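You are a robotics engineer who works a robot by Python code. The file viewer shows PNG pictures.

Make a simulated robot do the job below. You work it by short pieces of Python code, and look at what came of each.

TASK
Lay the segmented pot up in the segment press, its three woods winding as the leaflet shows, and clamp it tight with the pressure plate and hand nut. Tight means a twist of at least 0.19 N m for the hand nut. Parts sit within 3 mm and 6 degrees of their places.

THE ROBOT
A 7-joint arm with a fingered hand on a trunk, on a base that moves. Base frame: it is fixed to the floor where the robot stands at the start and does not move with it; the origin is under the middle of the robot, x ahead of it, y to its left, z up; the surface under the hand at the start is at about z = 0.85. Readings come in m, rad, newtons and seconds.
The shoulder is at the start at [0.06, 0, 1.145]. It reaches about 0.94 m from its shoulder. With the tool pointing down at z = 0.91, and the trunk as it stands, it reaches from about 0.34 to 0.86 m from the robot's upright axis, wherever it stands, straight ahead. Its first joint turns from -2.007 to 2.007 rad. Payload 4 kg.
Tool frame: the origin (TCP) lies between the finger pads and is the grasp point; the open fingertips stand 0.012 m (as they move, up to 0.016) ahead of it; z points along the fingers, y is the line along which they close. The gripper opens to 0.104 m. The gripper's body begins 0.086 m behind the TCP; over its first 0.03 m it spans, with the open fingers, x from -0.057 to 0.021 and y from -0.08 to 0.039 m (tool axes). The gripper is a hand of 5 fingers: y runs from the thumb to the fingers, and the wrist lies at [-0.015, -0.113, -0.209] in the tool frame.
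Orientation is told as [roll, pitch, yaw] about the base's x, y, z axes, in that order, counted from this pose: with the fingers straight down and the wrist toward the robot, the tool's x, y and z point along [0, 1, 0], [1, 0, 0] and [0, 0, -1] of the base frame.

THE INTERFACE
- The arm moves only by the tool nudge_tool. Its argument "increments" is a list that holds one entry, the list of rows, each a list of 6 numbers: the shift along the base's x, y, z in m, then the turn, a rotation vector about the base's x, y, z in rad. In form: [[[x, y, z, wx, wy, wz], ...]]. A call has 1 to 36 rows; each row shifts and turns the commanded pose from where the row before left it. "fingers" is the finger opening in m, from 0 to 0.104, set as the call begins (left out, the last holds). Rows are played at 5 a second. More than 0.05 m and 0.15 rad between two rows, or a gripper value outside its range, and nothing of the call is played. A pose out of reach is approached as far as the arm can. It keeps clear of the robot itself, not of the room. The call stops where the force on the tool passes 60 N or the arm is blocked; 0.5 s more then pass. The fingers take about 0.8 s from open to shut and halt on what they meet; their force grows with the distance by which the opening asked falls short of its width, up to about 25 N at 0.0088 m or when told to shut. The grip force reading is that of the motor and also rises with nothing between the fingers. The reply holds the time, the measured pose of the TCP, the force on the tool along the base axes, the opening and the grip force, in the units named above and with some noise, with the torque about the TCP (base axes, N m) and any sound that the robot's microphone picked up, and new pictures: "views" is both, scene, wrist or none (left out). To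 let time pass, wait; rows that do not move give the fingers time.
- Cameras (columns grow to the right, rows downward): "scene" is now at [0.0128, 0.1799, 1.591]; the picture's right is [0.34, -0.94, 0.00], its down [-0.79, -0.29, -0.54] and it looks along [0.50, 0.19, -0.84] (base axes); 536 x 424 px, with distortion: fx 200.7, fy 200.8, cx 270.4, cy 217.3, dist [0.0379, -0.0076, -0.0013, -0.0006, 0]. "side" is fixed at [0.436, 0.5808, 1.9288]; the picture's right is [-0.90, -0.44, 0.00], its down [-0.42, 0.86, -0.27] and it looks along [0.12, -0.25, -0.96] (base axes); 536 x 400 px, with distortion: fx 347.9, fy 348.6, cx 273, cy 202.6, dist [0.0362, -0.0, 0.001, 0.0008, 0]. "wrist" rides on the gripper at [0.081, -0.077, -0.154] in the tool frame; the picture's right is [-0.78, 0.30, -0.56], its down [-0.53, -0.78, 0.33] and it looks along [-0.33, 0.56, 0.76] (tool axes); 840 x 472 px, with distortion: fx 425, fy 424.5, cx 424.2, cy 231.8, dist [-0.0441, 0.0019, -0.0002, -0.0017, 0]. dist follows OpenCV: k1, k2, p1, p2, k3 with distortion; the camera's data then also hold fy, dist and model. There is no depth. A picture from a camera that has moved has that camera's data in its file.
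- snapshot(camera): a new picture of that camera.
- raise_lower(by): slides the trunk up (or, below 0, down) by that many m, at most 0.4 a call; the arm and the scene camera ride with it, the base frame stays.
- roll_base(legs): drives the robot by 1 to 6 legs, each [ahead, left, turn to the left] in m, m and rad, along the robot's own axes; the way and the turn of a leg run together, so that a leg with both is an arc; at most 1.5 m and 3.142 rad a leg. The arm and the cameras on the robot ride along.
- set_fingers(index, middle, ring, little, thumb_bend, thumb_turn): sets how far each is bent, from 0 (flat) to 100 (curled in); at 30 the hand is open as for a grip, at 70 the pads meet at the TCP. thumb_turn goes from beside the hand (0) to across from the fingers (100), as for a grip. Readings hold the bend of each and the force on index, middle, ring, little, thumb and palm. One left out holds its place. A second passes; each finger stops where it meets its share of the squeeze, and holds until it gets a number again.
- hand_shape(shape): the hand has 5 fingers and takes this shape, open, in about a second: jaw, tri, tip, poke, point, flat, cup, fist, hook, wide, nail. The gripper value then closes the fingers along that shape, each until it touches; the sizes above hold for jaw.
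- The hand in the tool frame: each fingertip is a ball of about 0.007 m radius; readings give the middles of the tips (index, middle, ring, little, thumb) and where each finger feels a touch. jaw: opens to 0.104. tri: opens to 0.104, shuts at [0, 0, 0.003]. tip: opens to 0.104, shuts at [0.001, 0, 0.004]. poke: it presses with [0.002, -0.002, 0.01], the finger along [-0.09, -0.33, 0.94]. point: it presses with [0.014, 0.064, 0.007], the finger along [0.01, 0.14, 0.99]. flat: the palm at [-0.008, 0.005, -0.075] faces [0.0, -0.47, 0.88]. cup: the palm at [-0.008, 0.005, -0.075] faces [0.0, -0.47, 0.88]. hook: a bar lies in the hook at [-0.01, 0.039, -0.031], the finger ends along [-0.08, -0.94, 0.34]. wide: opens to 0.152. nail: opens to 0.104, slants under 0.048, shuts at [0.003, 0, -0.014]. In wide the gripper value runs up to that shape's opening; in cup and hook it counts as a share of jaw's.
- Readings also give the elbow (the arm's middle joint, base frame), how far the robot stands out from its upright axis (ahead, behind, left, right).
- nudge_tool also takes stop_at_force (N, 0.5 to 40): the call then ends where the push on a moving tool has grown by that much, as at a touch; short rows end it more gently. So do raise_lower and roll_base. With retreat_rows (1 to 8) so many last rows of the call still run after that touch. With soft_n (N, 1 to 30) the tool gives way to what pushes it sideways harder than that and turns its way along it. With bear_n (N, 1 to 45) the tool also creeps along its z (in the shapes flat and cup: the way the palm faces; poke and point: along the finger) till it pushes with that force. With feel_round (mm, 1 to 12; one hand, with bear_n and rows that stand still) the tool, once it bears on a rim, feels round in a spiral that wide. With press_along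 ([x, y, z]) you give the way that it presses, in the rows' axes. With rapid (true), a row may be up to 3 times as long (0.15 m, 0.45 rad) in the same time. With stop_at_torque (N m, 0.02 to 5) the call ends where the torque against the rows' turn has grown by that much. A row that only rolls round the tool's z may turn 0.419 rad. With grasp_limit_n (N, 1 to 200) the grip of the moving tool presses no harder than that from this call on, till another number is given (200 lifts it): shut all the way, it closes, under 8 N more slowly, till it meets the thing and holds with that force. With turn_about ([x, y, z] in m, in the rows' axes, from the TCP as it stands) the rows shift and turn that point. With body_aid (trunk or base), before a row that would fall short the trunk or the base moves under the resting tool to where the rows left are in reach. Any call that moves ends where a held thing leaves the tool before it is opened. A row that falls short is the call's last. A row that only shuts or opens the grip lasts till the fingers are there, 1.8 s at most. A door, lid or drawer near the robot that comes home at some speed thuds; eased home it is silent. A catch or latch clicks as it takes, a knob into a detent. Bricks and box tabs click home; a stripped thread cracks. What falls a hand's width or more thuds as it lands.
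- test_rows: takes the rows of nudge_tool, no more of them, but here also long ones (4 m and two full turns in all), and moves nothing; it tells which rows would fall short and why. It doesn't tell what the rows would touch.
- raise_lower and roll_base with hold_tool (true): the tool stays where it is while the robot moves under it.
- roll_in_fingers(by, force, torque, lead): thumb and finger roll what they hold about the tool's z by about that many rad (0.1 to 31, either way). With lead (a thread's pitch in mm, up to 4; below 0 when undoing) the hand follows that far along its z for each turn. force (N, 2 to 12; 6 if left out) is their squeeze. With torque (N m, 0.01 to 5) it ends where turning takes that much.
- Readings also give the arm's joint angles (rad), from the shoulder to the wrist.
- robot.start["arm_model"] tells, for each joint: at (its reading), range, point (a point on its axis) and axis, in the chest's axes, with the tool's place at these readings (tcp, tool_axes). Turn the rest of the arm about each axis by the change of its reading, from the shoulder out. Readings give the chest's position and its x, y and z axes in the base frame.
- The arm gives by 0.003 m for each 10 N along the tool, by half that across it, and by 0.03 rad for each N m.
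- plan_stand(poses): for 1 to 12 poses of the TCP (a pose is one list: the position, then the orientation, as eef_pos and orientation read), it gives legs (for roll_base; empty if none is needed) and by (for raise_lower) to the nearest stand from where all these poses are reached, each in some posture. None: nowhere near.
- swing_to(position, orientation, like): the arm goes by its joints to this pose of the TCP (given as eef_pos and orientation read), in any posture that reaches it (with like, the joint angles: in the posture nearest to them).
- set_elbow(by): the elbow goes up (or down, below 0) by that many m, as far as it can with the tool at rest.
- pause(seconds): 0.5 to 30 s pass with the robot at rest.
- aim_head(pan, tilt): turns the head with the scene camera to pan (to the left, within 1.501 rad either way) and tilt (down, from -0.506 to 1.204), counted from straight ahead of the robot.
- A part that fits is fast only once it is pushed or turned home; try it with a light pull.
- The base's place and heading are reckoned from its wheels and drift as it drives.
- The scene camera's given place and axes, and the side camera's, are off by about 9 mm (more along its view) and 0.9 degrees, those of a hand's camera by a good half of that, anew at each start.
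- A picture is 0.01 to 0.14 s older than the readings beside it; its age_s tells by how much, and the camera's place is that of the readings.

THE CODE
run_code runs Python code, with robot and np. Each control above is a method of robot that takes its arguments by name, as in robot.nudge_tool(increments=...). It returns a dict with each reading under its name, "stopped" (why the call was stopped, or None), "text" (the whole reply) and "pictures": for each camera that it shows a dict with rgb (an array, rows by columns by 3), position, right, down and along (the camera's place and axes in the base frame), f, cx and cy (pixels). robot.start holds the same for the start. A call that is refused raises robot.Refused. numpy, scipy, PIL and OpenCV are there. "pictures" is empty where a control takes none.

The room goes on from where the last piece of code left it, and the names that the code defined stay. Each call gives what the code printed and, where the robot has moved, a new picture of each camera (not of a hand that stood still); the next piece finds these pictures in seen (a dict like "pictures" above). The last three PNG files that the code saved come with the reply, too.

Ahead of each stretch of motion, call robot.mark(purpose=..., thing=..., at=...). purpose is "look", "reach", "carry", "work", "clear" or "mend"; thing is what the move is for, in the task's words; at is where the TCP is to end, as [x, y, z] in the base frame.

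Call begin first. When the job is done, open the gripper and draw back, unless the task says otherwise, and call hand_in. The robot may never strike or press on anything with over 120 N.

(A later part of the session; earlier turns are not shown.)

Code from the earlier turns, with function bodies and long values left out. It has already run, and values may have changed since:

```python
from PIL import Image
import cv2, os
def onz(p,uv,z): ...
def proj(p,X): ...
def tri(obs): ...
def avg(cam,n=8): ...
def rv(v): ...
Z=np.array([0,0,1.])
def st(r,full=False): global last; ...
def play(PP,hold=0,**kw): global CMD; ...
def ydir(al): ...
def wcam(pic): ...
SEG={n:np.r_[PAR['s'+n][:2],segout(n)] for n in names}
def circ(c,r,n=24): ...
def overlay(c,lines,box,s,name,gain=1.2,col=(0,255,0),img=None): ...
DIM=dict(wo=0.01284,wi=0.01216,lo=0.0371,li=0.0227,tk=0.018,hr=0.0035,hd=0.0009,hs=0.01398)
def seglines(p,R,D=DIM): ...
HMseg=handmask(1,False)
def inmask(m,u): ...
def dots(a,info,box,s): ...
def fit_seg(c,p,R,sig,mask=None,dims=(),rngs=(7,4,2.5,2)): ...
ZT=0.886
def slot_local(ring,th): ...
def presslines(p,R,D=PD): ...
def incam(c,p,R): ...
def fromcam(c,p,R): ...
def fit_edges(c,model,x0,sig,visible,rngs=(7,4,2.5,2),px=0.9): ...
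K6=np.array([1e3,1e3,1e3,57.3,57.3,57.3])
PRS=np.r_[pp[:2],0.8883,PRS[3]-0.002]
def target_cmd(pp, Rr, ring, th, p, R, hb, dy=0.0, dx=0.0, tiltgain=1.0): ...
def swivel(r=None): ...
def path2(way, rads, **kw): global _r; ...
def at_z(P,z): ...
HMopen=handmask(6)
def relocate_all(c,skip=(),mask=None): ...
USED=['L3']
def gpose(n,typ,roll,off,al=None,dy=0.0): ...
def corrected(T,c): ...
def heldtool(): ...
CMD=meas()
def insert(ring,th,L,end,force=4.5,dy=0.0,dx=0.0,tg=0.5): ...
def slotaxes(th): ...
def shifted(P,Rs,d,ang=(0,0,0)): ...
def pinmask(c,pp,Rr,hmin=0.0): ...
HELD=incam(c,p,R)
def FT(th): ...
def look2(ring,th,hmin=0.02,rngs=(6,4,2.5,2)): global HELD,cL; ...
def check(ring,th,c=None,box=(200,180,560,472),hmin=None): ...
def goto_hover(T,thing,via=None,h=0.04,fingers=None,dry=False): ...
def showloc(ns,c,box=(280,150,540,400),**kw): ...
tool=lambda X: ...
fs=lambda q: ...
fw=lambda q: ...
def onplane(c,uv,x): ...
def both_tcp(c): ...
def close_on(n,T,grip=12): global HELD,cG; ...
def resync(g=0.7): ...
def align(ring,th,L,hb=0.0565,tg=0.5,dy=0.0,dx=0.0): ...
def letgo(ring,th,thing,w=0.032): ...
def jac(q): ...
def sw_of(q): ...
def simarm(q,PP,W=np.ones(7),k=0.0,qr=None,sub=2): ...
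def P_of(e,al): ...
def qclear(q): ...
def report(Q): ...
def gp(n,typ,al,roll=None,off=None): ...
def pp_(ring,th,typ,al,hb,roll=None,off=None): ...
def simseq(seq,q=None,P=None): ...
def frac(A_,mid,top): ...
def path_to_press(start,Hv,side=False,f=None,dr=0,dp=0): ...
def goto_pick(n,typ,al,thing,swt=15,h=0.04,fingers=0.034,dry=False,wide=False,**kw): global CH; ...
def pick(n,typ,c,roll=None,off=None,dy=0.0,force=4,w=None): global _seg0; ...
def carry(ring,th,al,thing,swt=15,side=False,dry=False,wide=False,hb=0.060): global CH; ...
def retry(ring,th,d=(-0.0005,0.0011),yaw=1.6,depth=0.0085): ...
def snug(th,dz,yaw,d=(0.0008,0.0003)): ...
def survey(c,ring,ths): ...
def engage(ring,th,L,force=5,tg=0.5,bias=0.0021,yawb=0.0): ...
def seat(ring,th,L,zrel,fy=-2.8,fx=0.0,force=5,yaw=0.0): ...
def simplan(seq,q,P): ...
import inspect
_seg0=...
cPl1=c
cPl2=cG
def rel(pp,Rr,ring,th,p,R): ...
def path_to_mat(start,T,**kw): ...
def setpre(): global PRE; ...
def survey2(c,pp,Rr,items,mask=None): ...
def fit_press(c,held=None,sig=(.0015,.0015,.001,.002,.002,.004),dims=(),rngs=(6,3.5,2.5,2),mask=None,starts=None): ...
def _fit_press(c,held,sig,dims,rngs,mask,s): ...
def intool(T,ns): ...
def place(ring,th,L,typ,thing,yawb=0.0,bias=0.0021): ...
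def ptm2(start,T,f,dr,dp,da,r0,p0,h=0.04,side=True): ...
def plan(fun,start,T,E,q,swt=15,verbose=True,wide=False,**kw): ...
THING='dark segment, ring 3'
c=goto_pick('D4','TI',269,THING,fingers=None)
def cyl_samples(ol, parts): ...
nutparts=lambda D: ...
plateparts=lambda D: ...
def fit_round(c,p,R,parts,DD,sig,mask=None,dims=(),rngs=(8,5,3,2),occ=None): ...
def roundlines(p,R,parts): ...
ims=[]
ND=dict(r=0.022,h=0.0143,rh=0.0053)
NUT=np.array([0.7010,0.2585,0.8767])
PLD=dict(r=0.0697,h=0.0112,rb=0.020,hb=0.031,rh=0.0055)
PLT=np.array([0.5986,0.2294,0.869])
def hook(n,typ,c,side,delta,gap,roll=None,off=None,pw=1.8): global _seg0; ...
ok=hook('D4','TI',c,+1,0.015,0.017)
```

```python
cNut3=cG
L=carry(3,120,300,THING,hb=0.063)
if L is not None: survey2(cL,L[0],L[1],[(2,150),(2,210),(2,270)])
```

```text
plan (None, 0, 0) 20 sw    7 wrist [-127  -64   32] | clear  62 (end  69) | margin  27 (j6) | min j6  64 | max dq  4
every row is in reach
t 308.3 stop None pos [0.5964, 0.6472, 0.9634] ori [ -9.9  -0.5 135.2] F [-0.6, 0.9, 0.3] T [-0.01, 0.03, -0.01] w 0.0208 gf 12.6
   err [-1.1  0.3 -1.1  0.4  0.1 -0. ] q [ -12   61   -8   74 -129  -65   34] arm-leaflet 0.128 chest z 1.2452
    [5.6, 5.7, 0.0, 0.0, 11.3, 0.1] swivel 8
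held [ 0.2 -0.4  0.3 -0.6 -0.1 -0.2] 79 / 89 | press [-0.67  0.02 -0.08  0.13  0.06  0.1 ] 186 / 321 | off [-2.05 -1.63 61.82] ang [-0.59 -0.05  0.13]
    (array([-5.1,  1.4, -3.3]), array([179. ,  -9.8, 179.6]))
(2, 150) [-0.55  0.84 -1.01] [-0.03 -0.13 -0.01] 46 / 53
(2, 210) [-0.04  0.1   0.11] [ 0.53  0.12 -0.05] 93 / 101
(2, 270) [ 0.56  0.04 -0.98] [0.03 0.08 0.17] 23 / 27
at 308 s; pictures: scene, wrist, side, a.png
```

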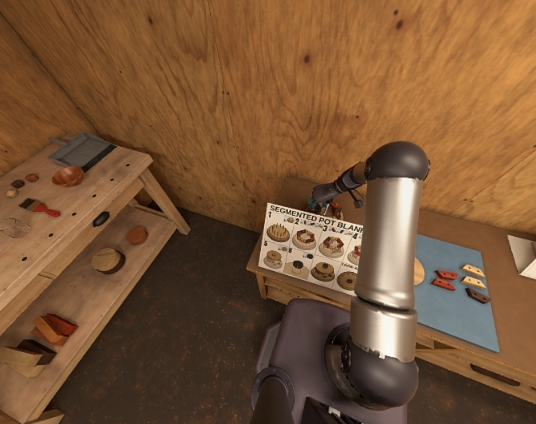

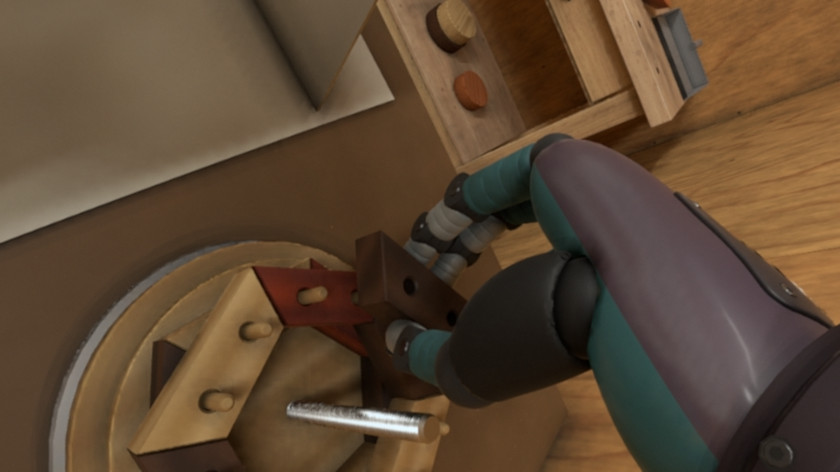

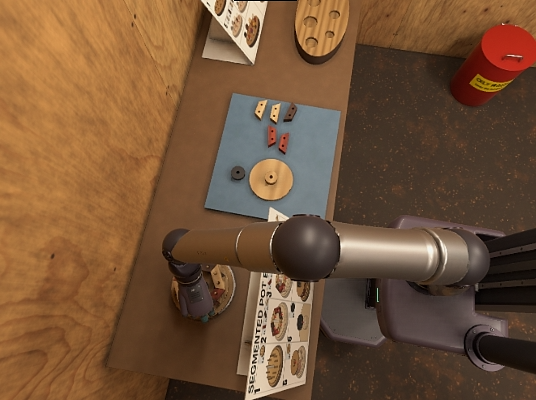

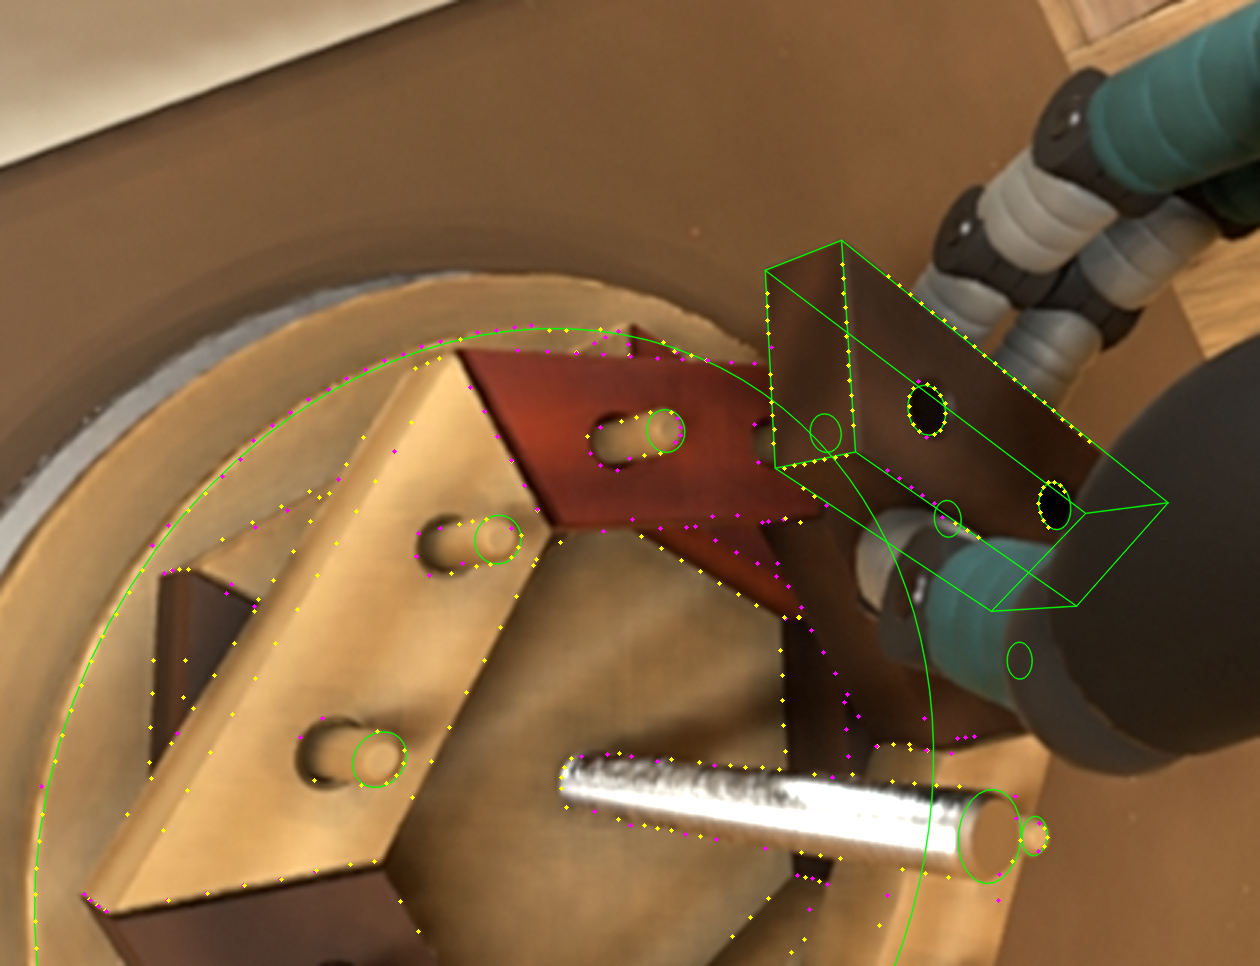

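```python
def enter3(th,L,dy,dx=0.0,yaw=0.0,bias=0.002,force=6,tg=0.5,hend=0.0378):
    Rs=slotaxes(th); h0=min(L[4][2]*1e-3-0.0008,0.0578); T1=target_cmd(L[0],L[1],3,th,L[2],L[3],h0,tiltgain=tg,dy=dy,dx=dx); T1[3]+=yaw; print('   corr',np.round((T1-CMD)*[1e3,1e3,1e3,1,1,1],1))
    PP=[CMD,T1]; h=h0; b=0
    while h>hend+1e-4:
        s=0.0015 if h>0.0495 else 0.0028; s=min(s,h-hend); h-=s
        nb=np.clip((0.0495-h)/0.009,0,1); PP.append(PP[-1]+np.r_[Rs@[0,(nb-b)*(bias-dy),-s],0,0,0]); b=nb
    r=play(np.array(PP),stop_at_force=force,hold=1); print('   F,T',FT(th),r['finger forces'],'swivel',round(swivel()))
    return look2(3,th,0.052)
def place3(th,L,typ,thing,dy=0.0003,dx=0.0,yaw=0.0,tol=1.8):
    off=L[4][:2]-np.array([dx,dy])*1e3
    if np.linalg.norm(off)>tol or abs(L[5][2])>2: L=align(3,th,L,hb=0.0585,dy=dy,dx=dx); off=L[4][:2]-np.array([dx,dy])*1e3
    if np.linalg.norm(off)>2.2: print('not aligned'); return L,False
    L=enter3(th,L,dy,dx,yaw)
    if L[4][2]>42.5 or np.linalg.norm(L[4][:2])>2: print('not down'); return L,False
    letgo(3,th,thing,0.033); return L,True
L,ok=place3(120,L,'TI',THING); print(ok)
```

```text
corr [ 0.1  2.8 -3.3 -0.2 -0.  -0.3]
t 310.1 stop None pos [0.5978, 0.6477, 0.961] ori [ -9.7  -0.7 134.9] F [-0.1, 0.5, -0.8] T [-0.02, -0.02, 0.01] w 0.0208 gf 12.0
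   err [ 0.2 -2.  -0.2  0.2 -0.1 -0. ] q [ -12   61   -8   73 -128  -65   34] arm-leaflet 0.127 chest z 1.2452
held [-0.  -0.   0.1 -0.2 -0.1 -0. ] 81 / 91 | press [-0.6   0.5   1.41 -0.04  0.05  0.05] 178 / 319 | off [ 0.85 -1.45 58.28] ang [-0.46 -0.14 -0.22]
   corr [-1.8  0.6 -0.8  0.2 -0.1 -0.2]
t 313.0 stop None pos [0.5961, 0.6494, 0.9413] ori [ -9.7  -1.1 135.2] F [1.1, -0.6, 0.7] T [-0.01, -0.03, -0.02] w 0.0203 gf 11.7
   err [ 1.5 -2.1  0.6  0.3  0.  -0.1] q [ -11   64   -7   72 -129  -64   33] arm-leaflet 0.116 chest z 1.2436
   F,T (array([ 0.3, -1.2,  0.7]), array([-0.03, -0.01, -0.02])) [5.6, 5.0, 0.0, 0.0, 11.7, 0.0] swivel 6
held [-0.1 -1.  -0.1  0.1 -0.4  0.1] 49 / 56 | off [ 1.39  0.59 36.95] ang [ 0.07 -0.4  -0.01]
t 314.7 stop None pos [0.5958, 0.6499, 0.9411] ori [ -9.6  -1.1 135.2] F [0.5, 0.7, -0.4] T [0.02, 0.01, 0.01] w 0.0338 gf 0.1
   err [ 1.2 -1.6  0.4  0.3 -0.1 -0.1] q [ -11   64   -7   72 -129  -64   33] arm-leaflet 0.116 chest z 1.2436
    [0.1, 0.0, 0.0, 0.0, 0.1, 0.0] [-0.2 -0.3  0.2]
seat [0.38 0.02 2.23] [ 0.09 -0.23  0.16] 27 / 32
True
at 315 s; pictures: scene, wrist, side, a.png
```

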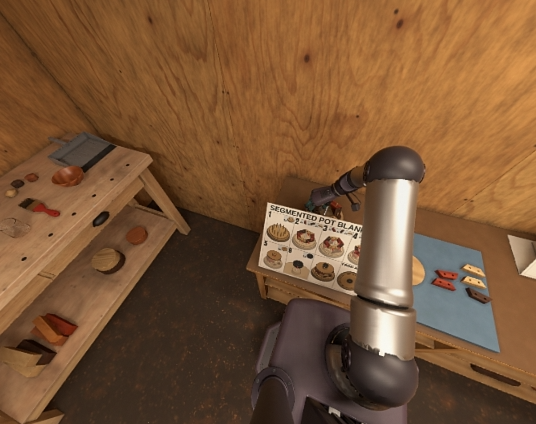

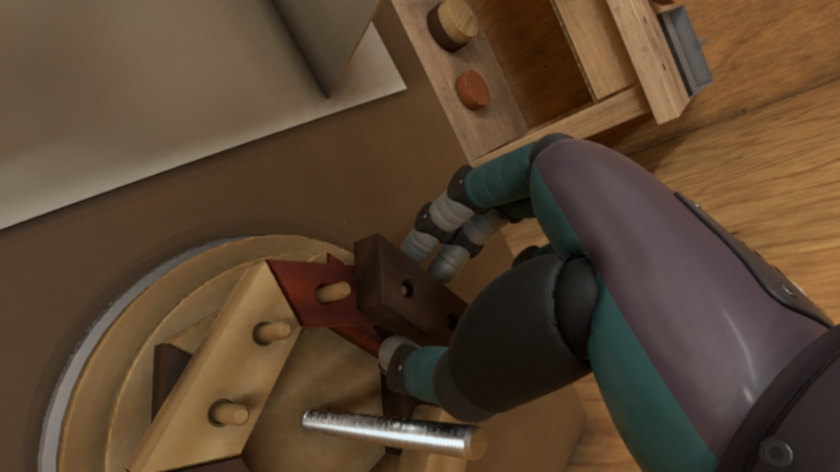

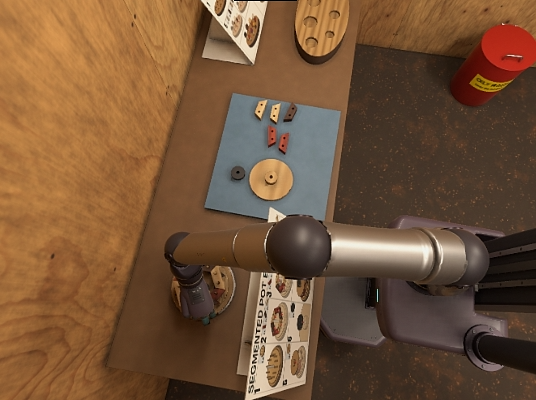

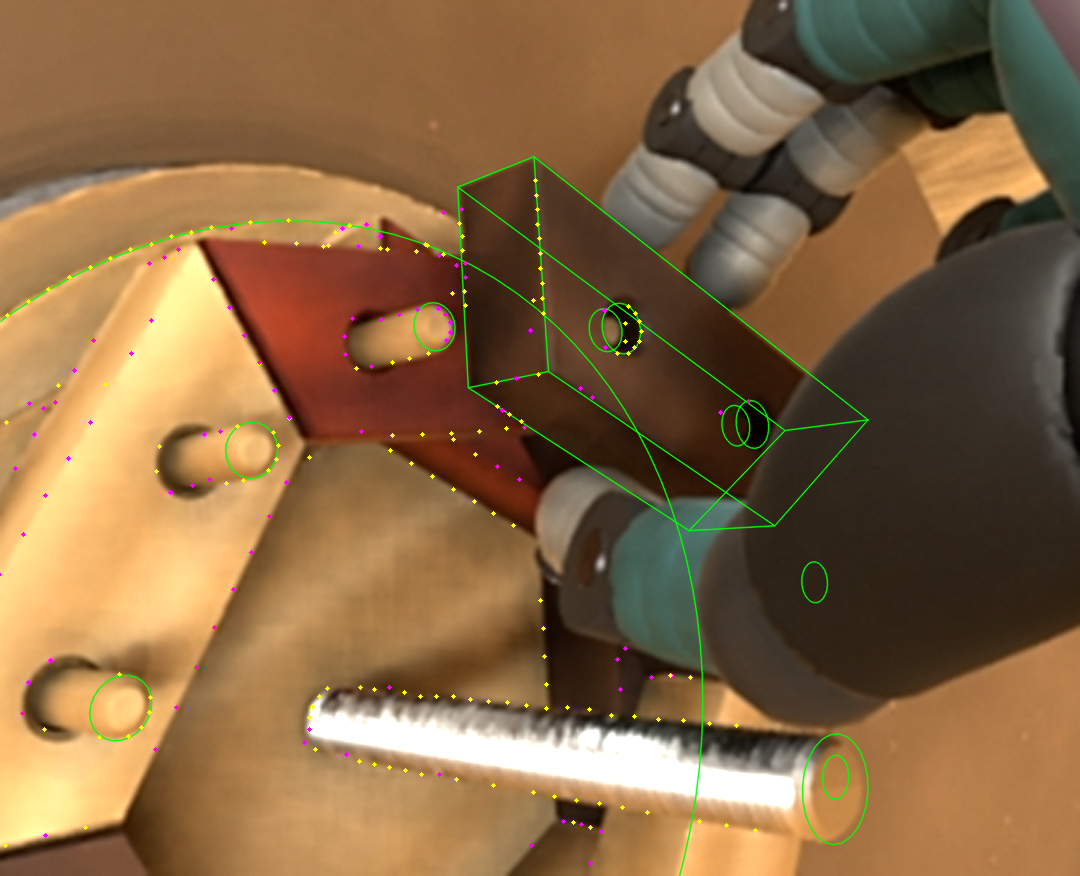

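```python
setpre()
THING='light segment, ring 3'
c=goto_pick('L1','TO',173,THING,fingers=None,roll=-8,off=-0.005)
if c is not None:
    relocate_all(c,skip=('L1',)); intool(gpose('L1','TO',-8,-0.005),['L1','L2'])
```

```text
pre [0. 0. 0. 0. 0. 0.]
plan (None, 0, 0) 25 sw   27 wrist [-99 -52  93] | clear  62 (end 232) | margin  33 (j5) | min j6  51 | max dq  5
every row is in reach
t 320.9 stop None pos [0.7408, 0.0133, 0.9221] ori [ 8.3 -0.3  8.6] F [-0.7, 0.4, 1.3] T [-0.01, 0.01, -0.02] w 0.0338 gf 0.1
   err [-0.5 -0.4 -1.4  0.4 -0.3 -0.3] q [ 42  78 -29  52 -99 -54  94] arm-leaflet 0.246 chest z 1.2436
    swivel 29
L1 moved [1.6 1.  0. ] 72 / 85 OK
R5 moved [-0.2  0.3 -0. ] 42 / 98 DOUBT
L1 [[-31.6, -12.9, -7.0], [42.2, -13.0, 3.4], [28.0, 11.9, 1.4], [-17.4, 11.9, -5.0]]
L2 [[-34.2, -61.0, -7.3], [39.0, -69.9, 3.0], [27.9, -43.5, 1.4], [-17.2, -38.0, -4.9]]
at 321 s; pictures: scene, wrist, side, a.png
```

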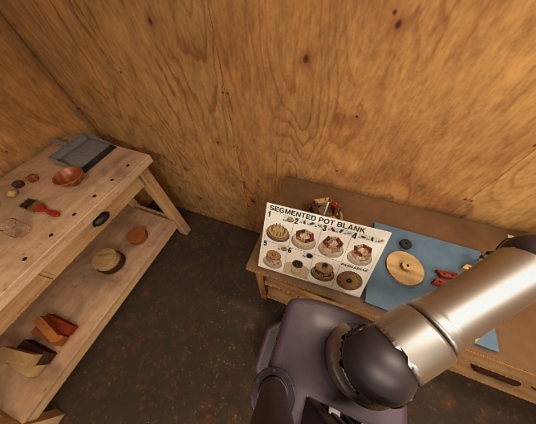

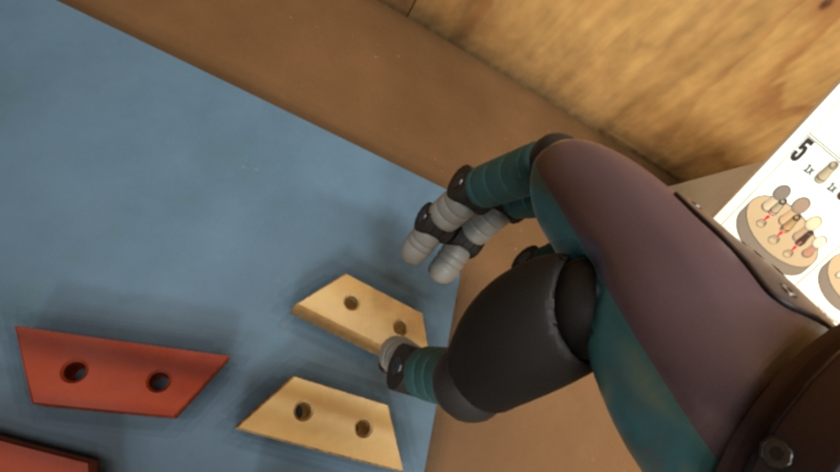

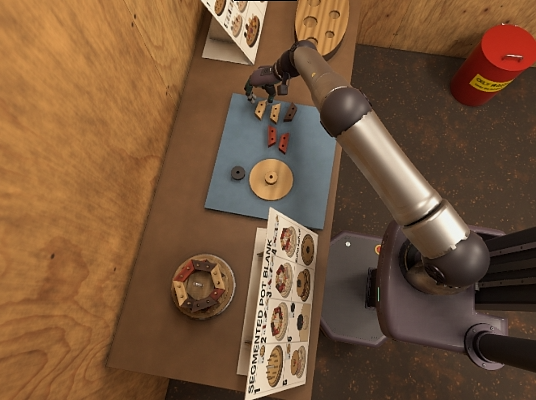

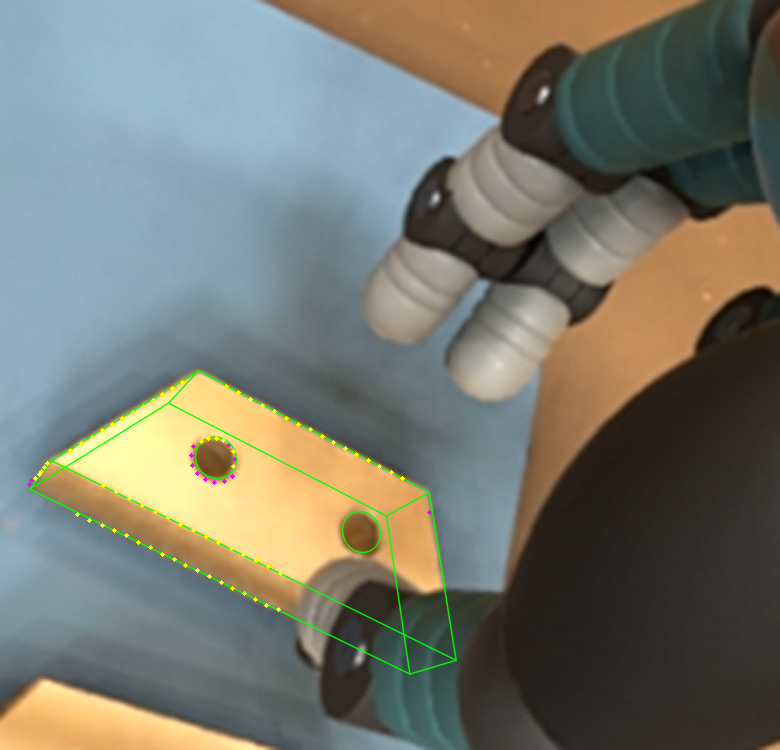

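```python
ok=pick('L1','TO',c,roll=-8,off=-0.005); print(ok)
if ok: L=carry(3,240,240,THING,hb=0.063)
```

```text
t 323.1 stop None pos [0.7421, 0.0147, 0.8843] ori [ 8.3 -0.3  8.6] F [0.3, 0.3, -0.1] T [-0.01, 0.03, -0.03] w 0.0338 gf 0.1
   err [ 0.4  0.2 -0.6  0.4 -0.3 -0.3] q [ 43  82 -28  49 -98 -52  92] arm-leaflet 0.233 chest z 1.2436
    [0.0, 0.0, 0.0, 0.1, 0.1, 0.1]
L1 moved [-0.3 -0.5 -0.2] 57 / 78 OK
   off target [ 1.1 -0.  -1. ]
t 324.3 stop None pos [0.7413, 0.0151, 0.883] ori [ 8.3 -0.3  8.6] F [0.3, -0.1, 0.1] T [0.01, -0.03, -0.02] w 0.0214 gf 12.1
   err [-1.6  0.6 -0.9  0.4 -0.3 -0.3] q [ 43  83 -28  49 -98 -52  92] arm-leaflet 0.235 chest z 1.2436
    [5.3, 4.9, 0.0, 0.0, 10.1, 0.1]
   in hand [ 0.4 -0.3  0.2  0.1 -0.  -0.6] 68 / 93 (array([ 5. ,  0.9, -2.4]), array([-179.8,   -8.3,    1.3]))
True
plan (None, 0, 0) 22 sw   10 wrist [-108  -50   65] | clear  33 (end  34) | margin  46 (j4) | min j6  50 | max dq  4
every row is in reach
t 329.2 stop None pos [0.6255, 0.564, 0.966] ori [ 8.4 -0.7 76.8] F [-0.4, 0.4, 0.7] T [-0.01, 0.01, -0.03] w 0.0204 gf 12.1
   err [-2.   1.8  0.8  0.2 -0.1 -0.3] q [  -5   56  -13   87 -110  -52   67] arm-leaflet 0.094 chest z 1.2436
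    [5.1, 5.3, 0.0, 0.1, 10.4, 0.1] swivel 11
held [-0.1  0.5 -0.1 -0.2  0.3  1.4] 75 / 92 | press [-0.07  0.27  2.29 -0.05  0.06 -0.24] 179 / 326 | off [ 2.18  0.34 59.91] ang [-0.56  0.32  1.82]
    (array([ 5. ,  0.3, -2.3]), array([-179.8,   -8.6,   -0.1]))
at 329 s; pictures: scene, wrist, side, a.png
```

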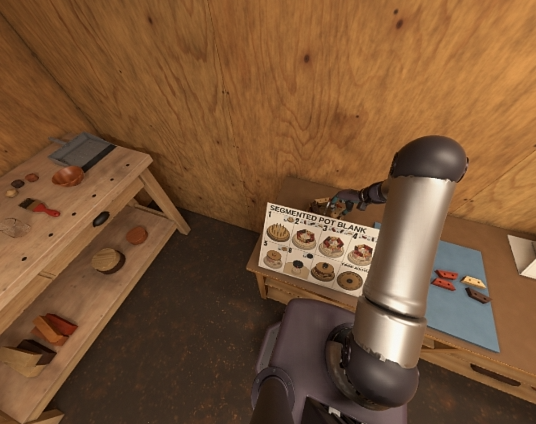

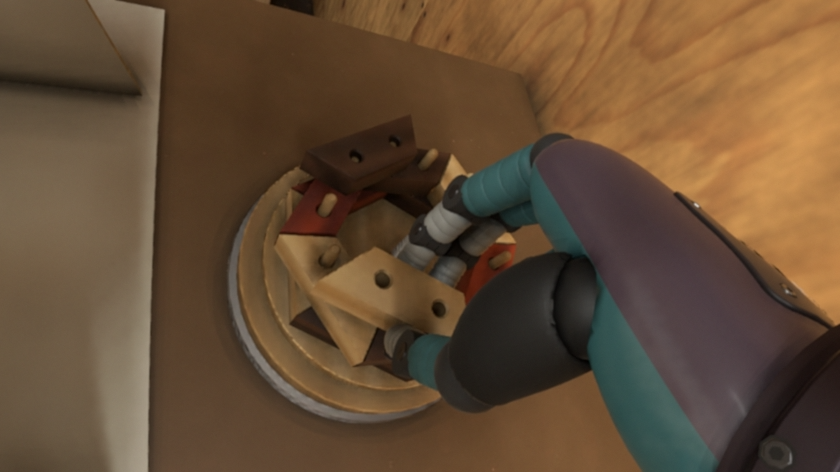

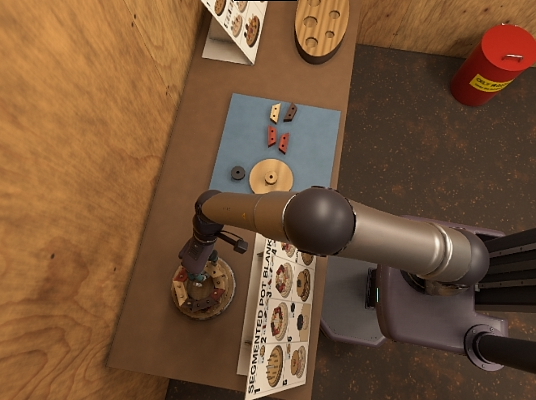

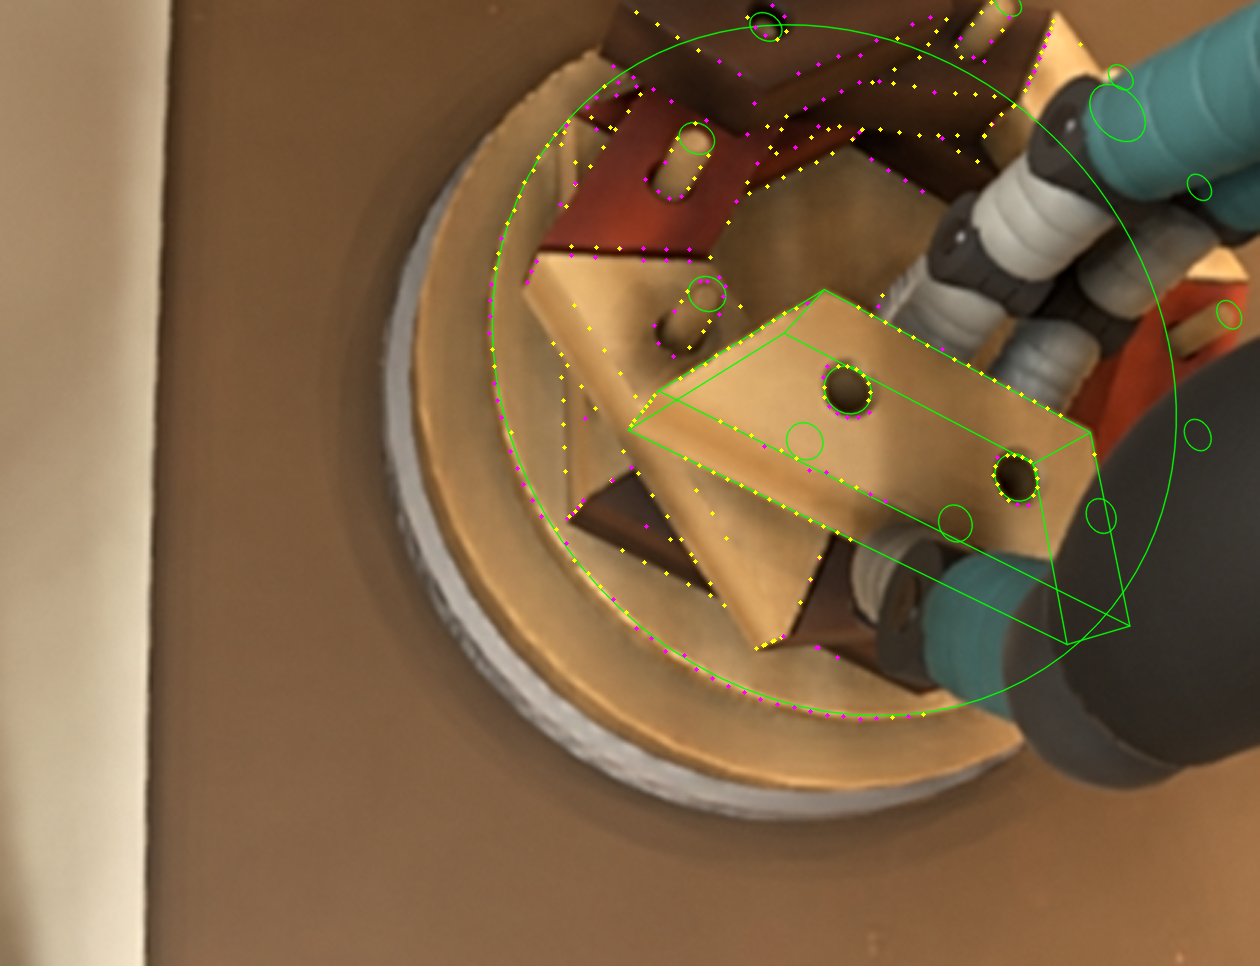

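```python
c=wcam(avg('wrist',10)); hp=fromcam(c,*HELD)
for s in [(0,0),(-0.002,-0.001),(0.002,0),(0,0.002),(0,-0.0028),(-0.003,0.001)]:
    o=_fit_press(c,hp,(.003,.003,.001,.002,.002,.003),(),(6,3.5,2.5,2),None,s); print(s,np.round(o[3]['x']*K6,2),o[3]['good'],o[3]['n'],np.round(rel(o[0],o[1],3,240,*hp),2).tolist())
pp,Rr,Dp,ip=fit_press(c,hp); box=(230,100,530,400); ls=presslines(pp,Rr,Dp)
for rg,th in [(3,120),(2,150),(2,210)]:
    ps,Rs_=slot_local(rg,th); ls+=seglines(pp+Rr@ps,Rr@Rs_)
Image.fromarray(overlay(c,ls,box,4,None,2)).save('a.png'); survey2(c,pp,Rr,[(3,120),(2,150),(2,210)])
```

```text
(0, 0) [-0.23 -0.12  3.28 -0.12  0.05 -0.19] 187 324 [[2.16, -0.06, 58.86], [-0.62, 0.3, 1.77]]
(-0.002, -0.001) [-0.24 -0.15  3.31 -0.12  0.05 -0.19] 188 325 [[2.16, -0.09, 58.84], [-0.62, 0.3, 1.77]]
(0.002, 0) [-0.19  0.01  3.17 -0.1   0.04 -0.18] 192 321 [[2.18, 0.07, 58.99], [-0.61, 0.29, 1.76]]
(0, 0.002) [-0.11  0.34  2.77 -0.06  0.02 -0.18] 194 324 [[2.16, 0.39, 59.43], [-0.56, 0.29, 1.76]]
(0, -0.0028) [-0.17 -0.29  2.73 -0.01  0.03 -0.11] 173 323 [[2.34, -0.24, 59.51], [-0.52, 0.31, 1.69]]
(-0.003, 0.001) [-0.23 -0.07  3.2  -0.11  0.05 -0.21] 190 322 [[2.13, -0.02, 58.94], [-0.62, 0.3, 1.79]]
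(3, 120) [ 0.27  0.29 -0.14] [-0.06 -0.05  0.36] 69 / 85
(2, 150) [0.29 0.02 0.58] [-0.02 -0.07  0.5 ] 29 / 41
(2, 210) [-0.18 -0.73 -2.31] [-0.02  0.07  0.1 ] 68 / 73
at 329 s; pictures: a.png
```

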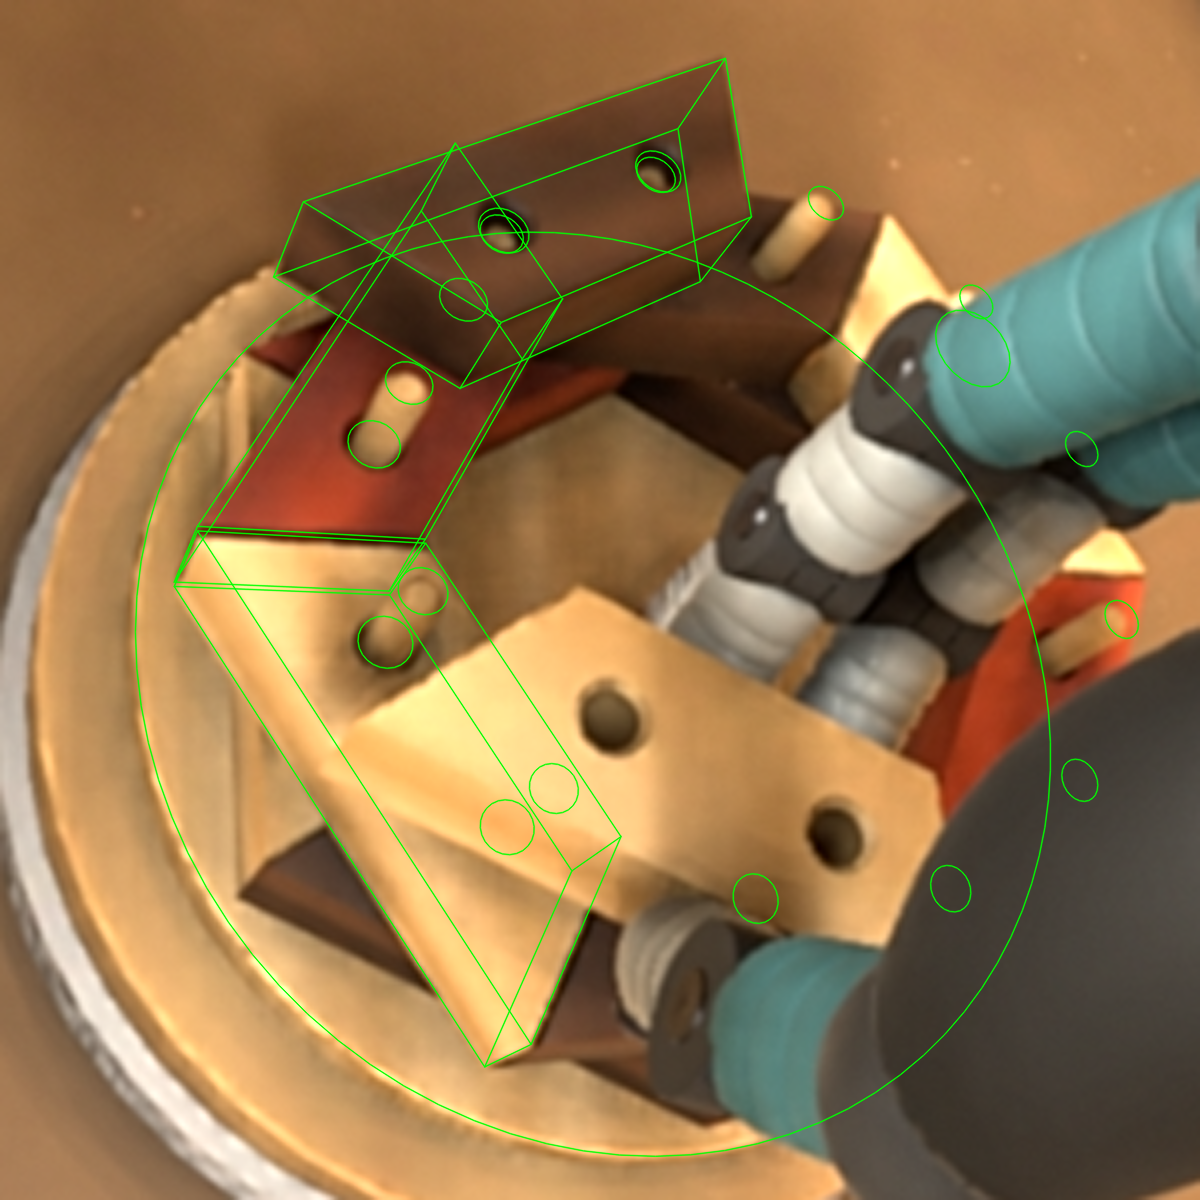

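```python
def look(ring,th,prev,sig=(.0003,.0004,.0003,.015,.015,.015),n=6,show=True,rngs=(6,3.5,2.5,2)):
    global HELD,cL
    c=cL=wcam(avg('wrist',n)); p,R=fromcam(c,*prev); p,R,D,i1=fit_seg(c,p,R,sig,HMseg,rngs=(5,3,2)); HELD=incam(c,p,R)
    pp,Rr,Dp,ip=fit_press(c,(p,R),sig=(.0015,.0015,.0003,.002,.002,.003),rngs=rngs)
    d,an=rel(pp,Rr,ring,th,p,R)
    print('held',np.round(i1['x']*K6,1),i1['good'],'/',i1['n'],'| press',np.round(ip['x']*K6,2),ip['good'],'/',ip['n'],'| off',np.round(d,2),'ang',np.round(an,2))
    if show:
        box=(100,150,520,472); a=overlay(c,presslines(pp,Rr,Dp)+seglines(p,R),box,3,None,1.5); Image.fromarray(dots(dots(a,ip,box,3),i1,box,3)).save('a.png')
    return pp,Rr,p,R,d,an
PRS[2]+=0.0005
L=look(3,240,HELD,show=False)
L,ok=place3(240,L,'TO',THING); print(ok)
```

```text
held [ 0.   0.  -0.  -0.1  0.   0. ] 73 / 92 | press [ 0.17  0.87  0.41  0.02  0.05 -0.11] 176 / 322 | off [ 2.38  0.93 61.36] ang [-0.58  0.37  1.71]
   corr [ 2.5 -0.1 -2.9 -1.8 -0.2  0.3]
t 330.6 stop None pos [0.6297, 0.5622, 0.9617] ori [ 8.7 -0.2 75.3] F [-1.2, 0.2, -0.2] T [-0.03, 0.01, 0.03] w 0.0204 gf 12.5
   err [-0.4  0.1 -0.6  0.4 -0.2 -0.1] q [  -5   56  -13   86 -110  -51   69] arm-leaflet 0.094 chest z 1.2436
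held [ 0.   0.   0.  -0.3  0.2  0.1] 71 / 90 | press [ 0.94  0.4   0.57 -0.01  0.09 -0.18] 171 / 328 | off [-2.22  1.02 58.07] ang [-0.29  0.31  0.39]
not aligned
False
at 331 s; pictures: scene, wrist, side, a.png
```

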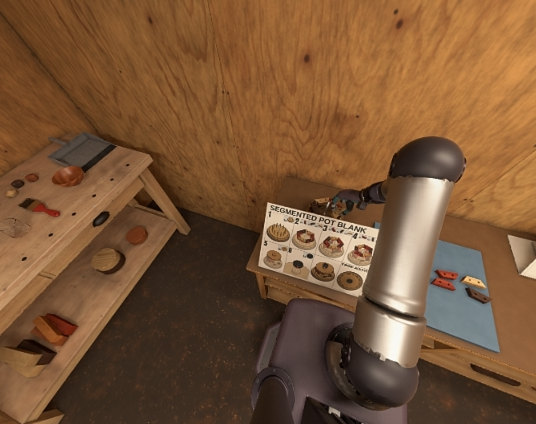

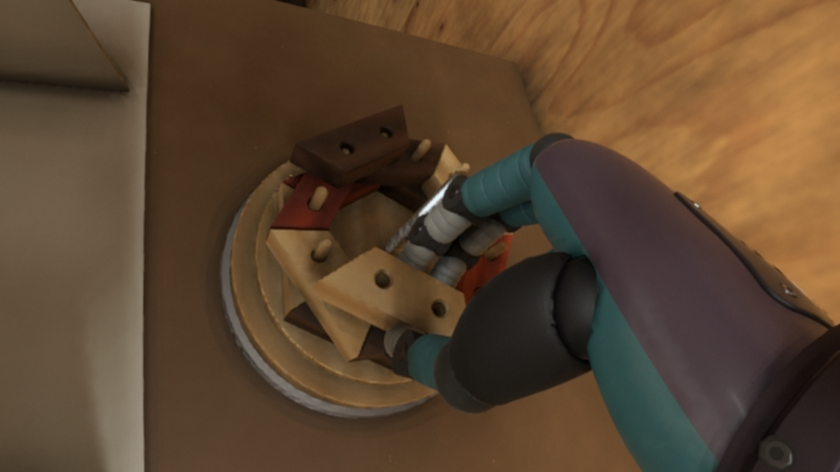

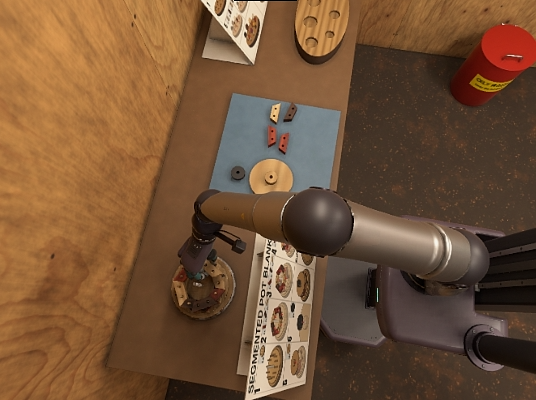

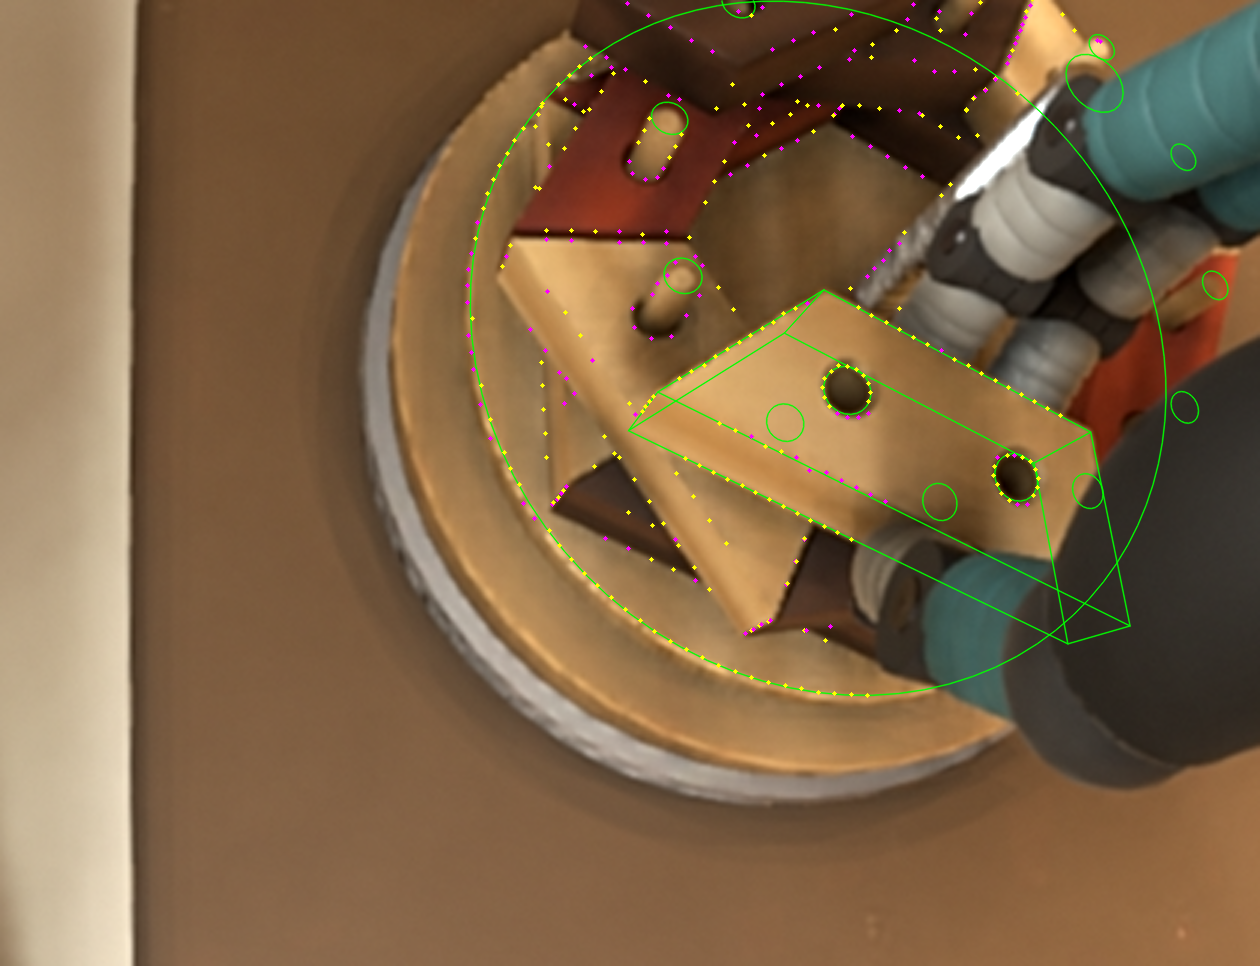

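```python
L=enter3(240,L,dy=0.0006,dx=-0.0007)
ok=L[4][2]<42.5 and np.linalg.norm(L[4][:2])<2
if ok: letgo(3,240,THING,0.031)
```

```text
corr [-1.3  0.8 -0.8 -0.4 -0.2  0.1]
t 333.2 stop None pos [0.6294, 0.5643, 0.9425] ori [ 8.9 -0.2 74.8] F [-0.5, 4.5, 2.9] T [0.03, 0.02, 0.01] w 0.0198 gf 12.1
   err [ 1.   2.8  0.5  0.4 -0.3 -0.2] q [  -5   59  -13   86 -109  -50   67] arm-leaflet 0.084 chest z 1.2436
   F,T (array([ 1.6, -4.2,  2.9]), array([-0.02, -0.03,  0.01])) [6.4, 6.3, 0.0, 0.0, 9.7, 0.0] swivel 10
held [ 0.4 -0.6  0.3 -0.  -0.5 -0.1] 63 / 71 | off [-0.55 -1.05 37.77] ang [-0.47 -0.41 -0.3 ]
t 335.7 stop None pos [0.6298, 0.5645, 0.9428] ori [ 8.7 -0.1 74.7] F [0.4, -0.3, 0.9] T [-0.02, 0.01, 0.01] w 0.0316 gf 0.1
   err [ 1.4  3.   0.8  0.2 -0.1 -0.1] q [  -5   59  -13   86 -109  -50   67] arm-leaflet 0.084 chest z 1.2436
    [0.0, 0.0, 0.0, 0.0, 0.0, 0.0] [ 0.4 -0.6  0. ]
seat [-0.29 -0.25 -0.18] [-0.1  -0.11 -0.18] 38 / 42
at 336 s; pictures: scene, wrist, side, a.png
```

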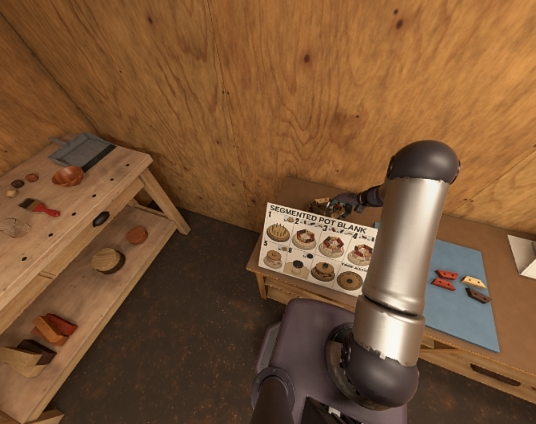

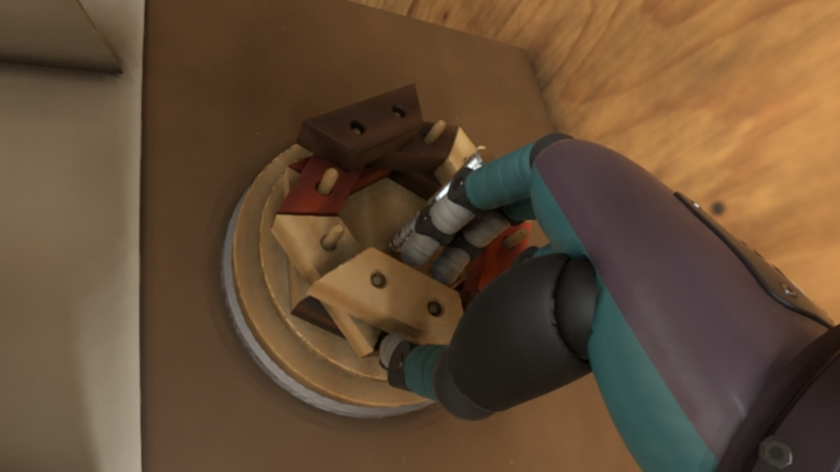

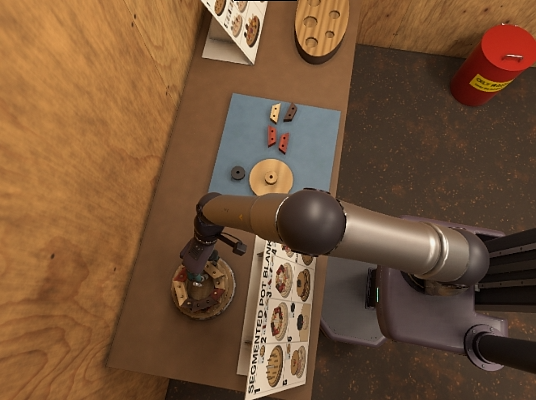

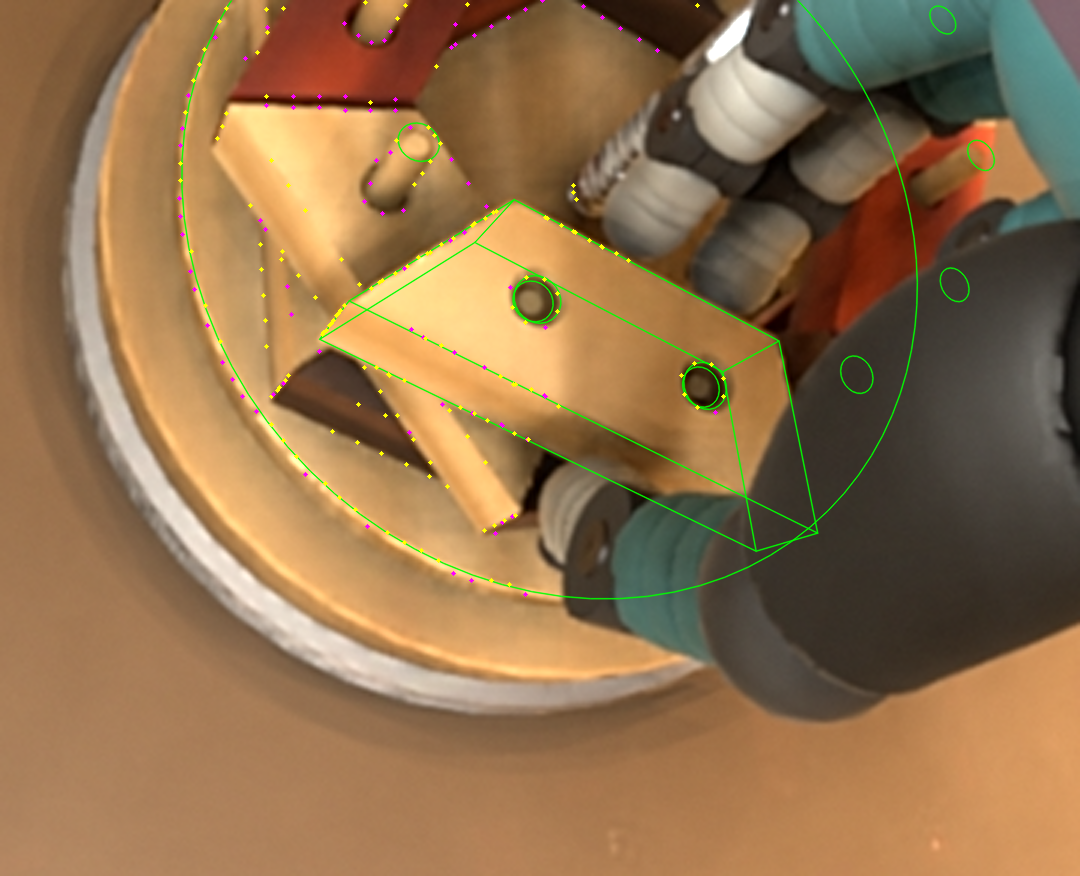

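```python
setpre()
THING='dark segment, ring 3'
c=goto_pick('D2','TI',166,THING,fingers=None)
if c is not None:
    relocate_all(c,skip=('D2',)); intool(gpose('D2','TI',10,0.005),['D2','L2'])
```

```text
pre [0. 0. 0. 0. 0. 0.]
plan (None, 0, 0) 23 sw   26 wrist [-70 -34  50] | clear  36 (end 246) | margin  49 (j5) | min j6  34 | max dq  4
every row is in reach
t 341.6 stop None pos [0.6393, -0.0117, 0.9244] ori [-10.   -0.1   0.9] F [0.4, -0.4, -0.2] T [0.0, 0.02, -0.05] w 0.0316 gf 0.0
   err [-2.2 -2.4  0.9  0.2  0.  -0.1] q [ 37  64 -29  86 -75 -35  55] arm-leaflet 0.263 chest z 1.2443
    swivel 26
D2 moved [0.1 0.2 1.2] 93 / 101 OK
R5 moved [0.1 0.  0. ] 110 / 139 OK
D2 [[31.3, 13.0, -8.1], [-42.0, 13.0, 4.9], [-27.9, -11.9, 2.4], [17.2, -11.9, -5.6]]
L2 [[-21.1, 45.4, 1.2], [50.2, 28.3, -11.4], [42.1, 55.8, -10.0], [-1.8, 66.3, -2.2]]
at 342 s; pictures: scene, wrist, side, a.png
```

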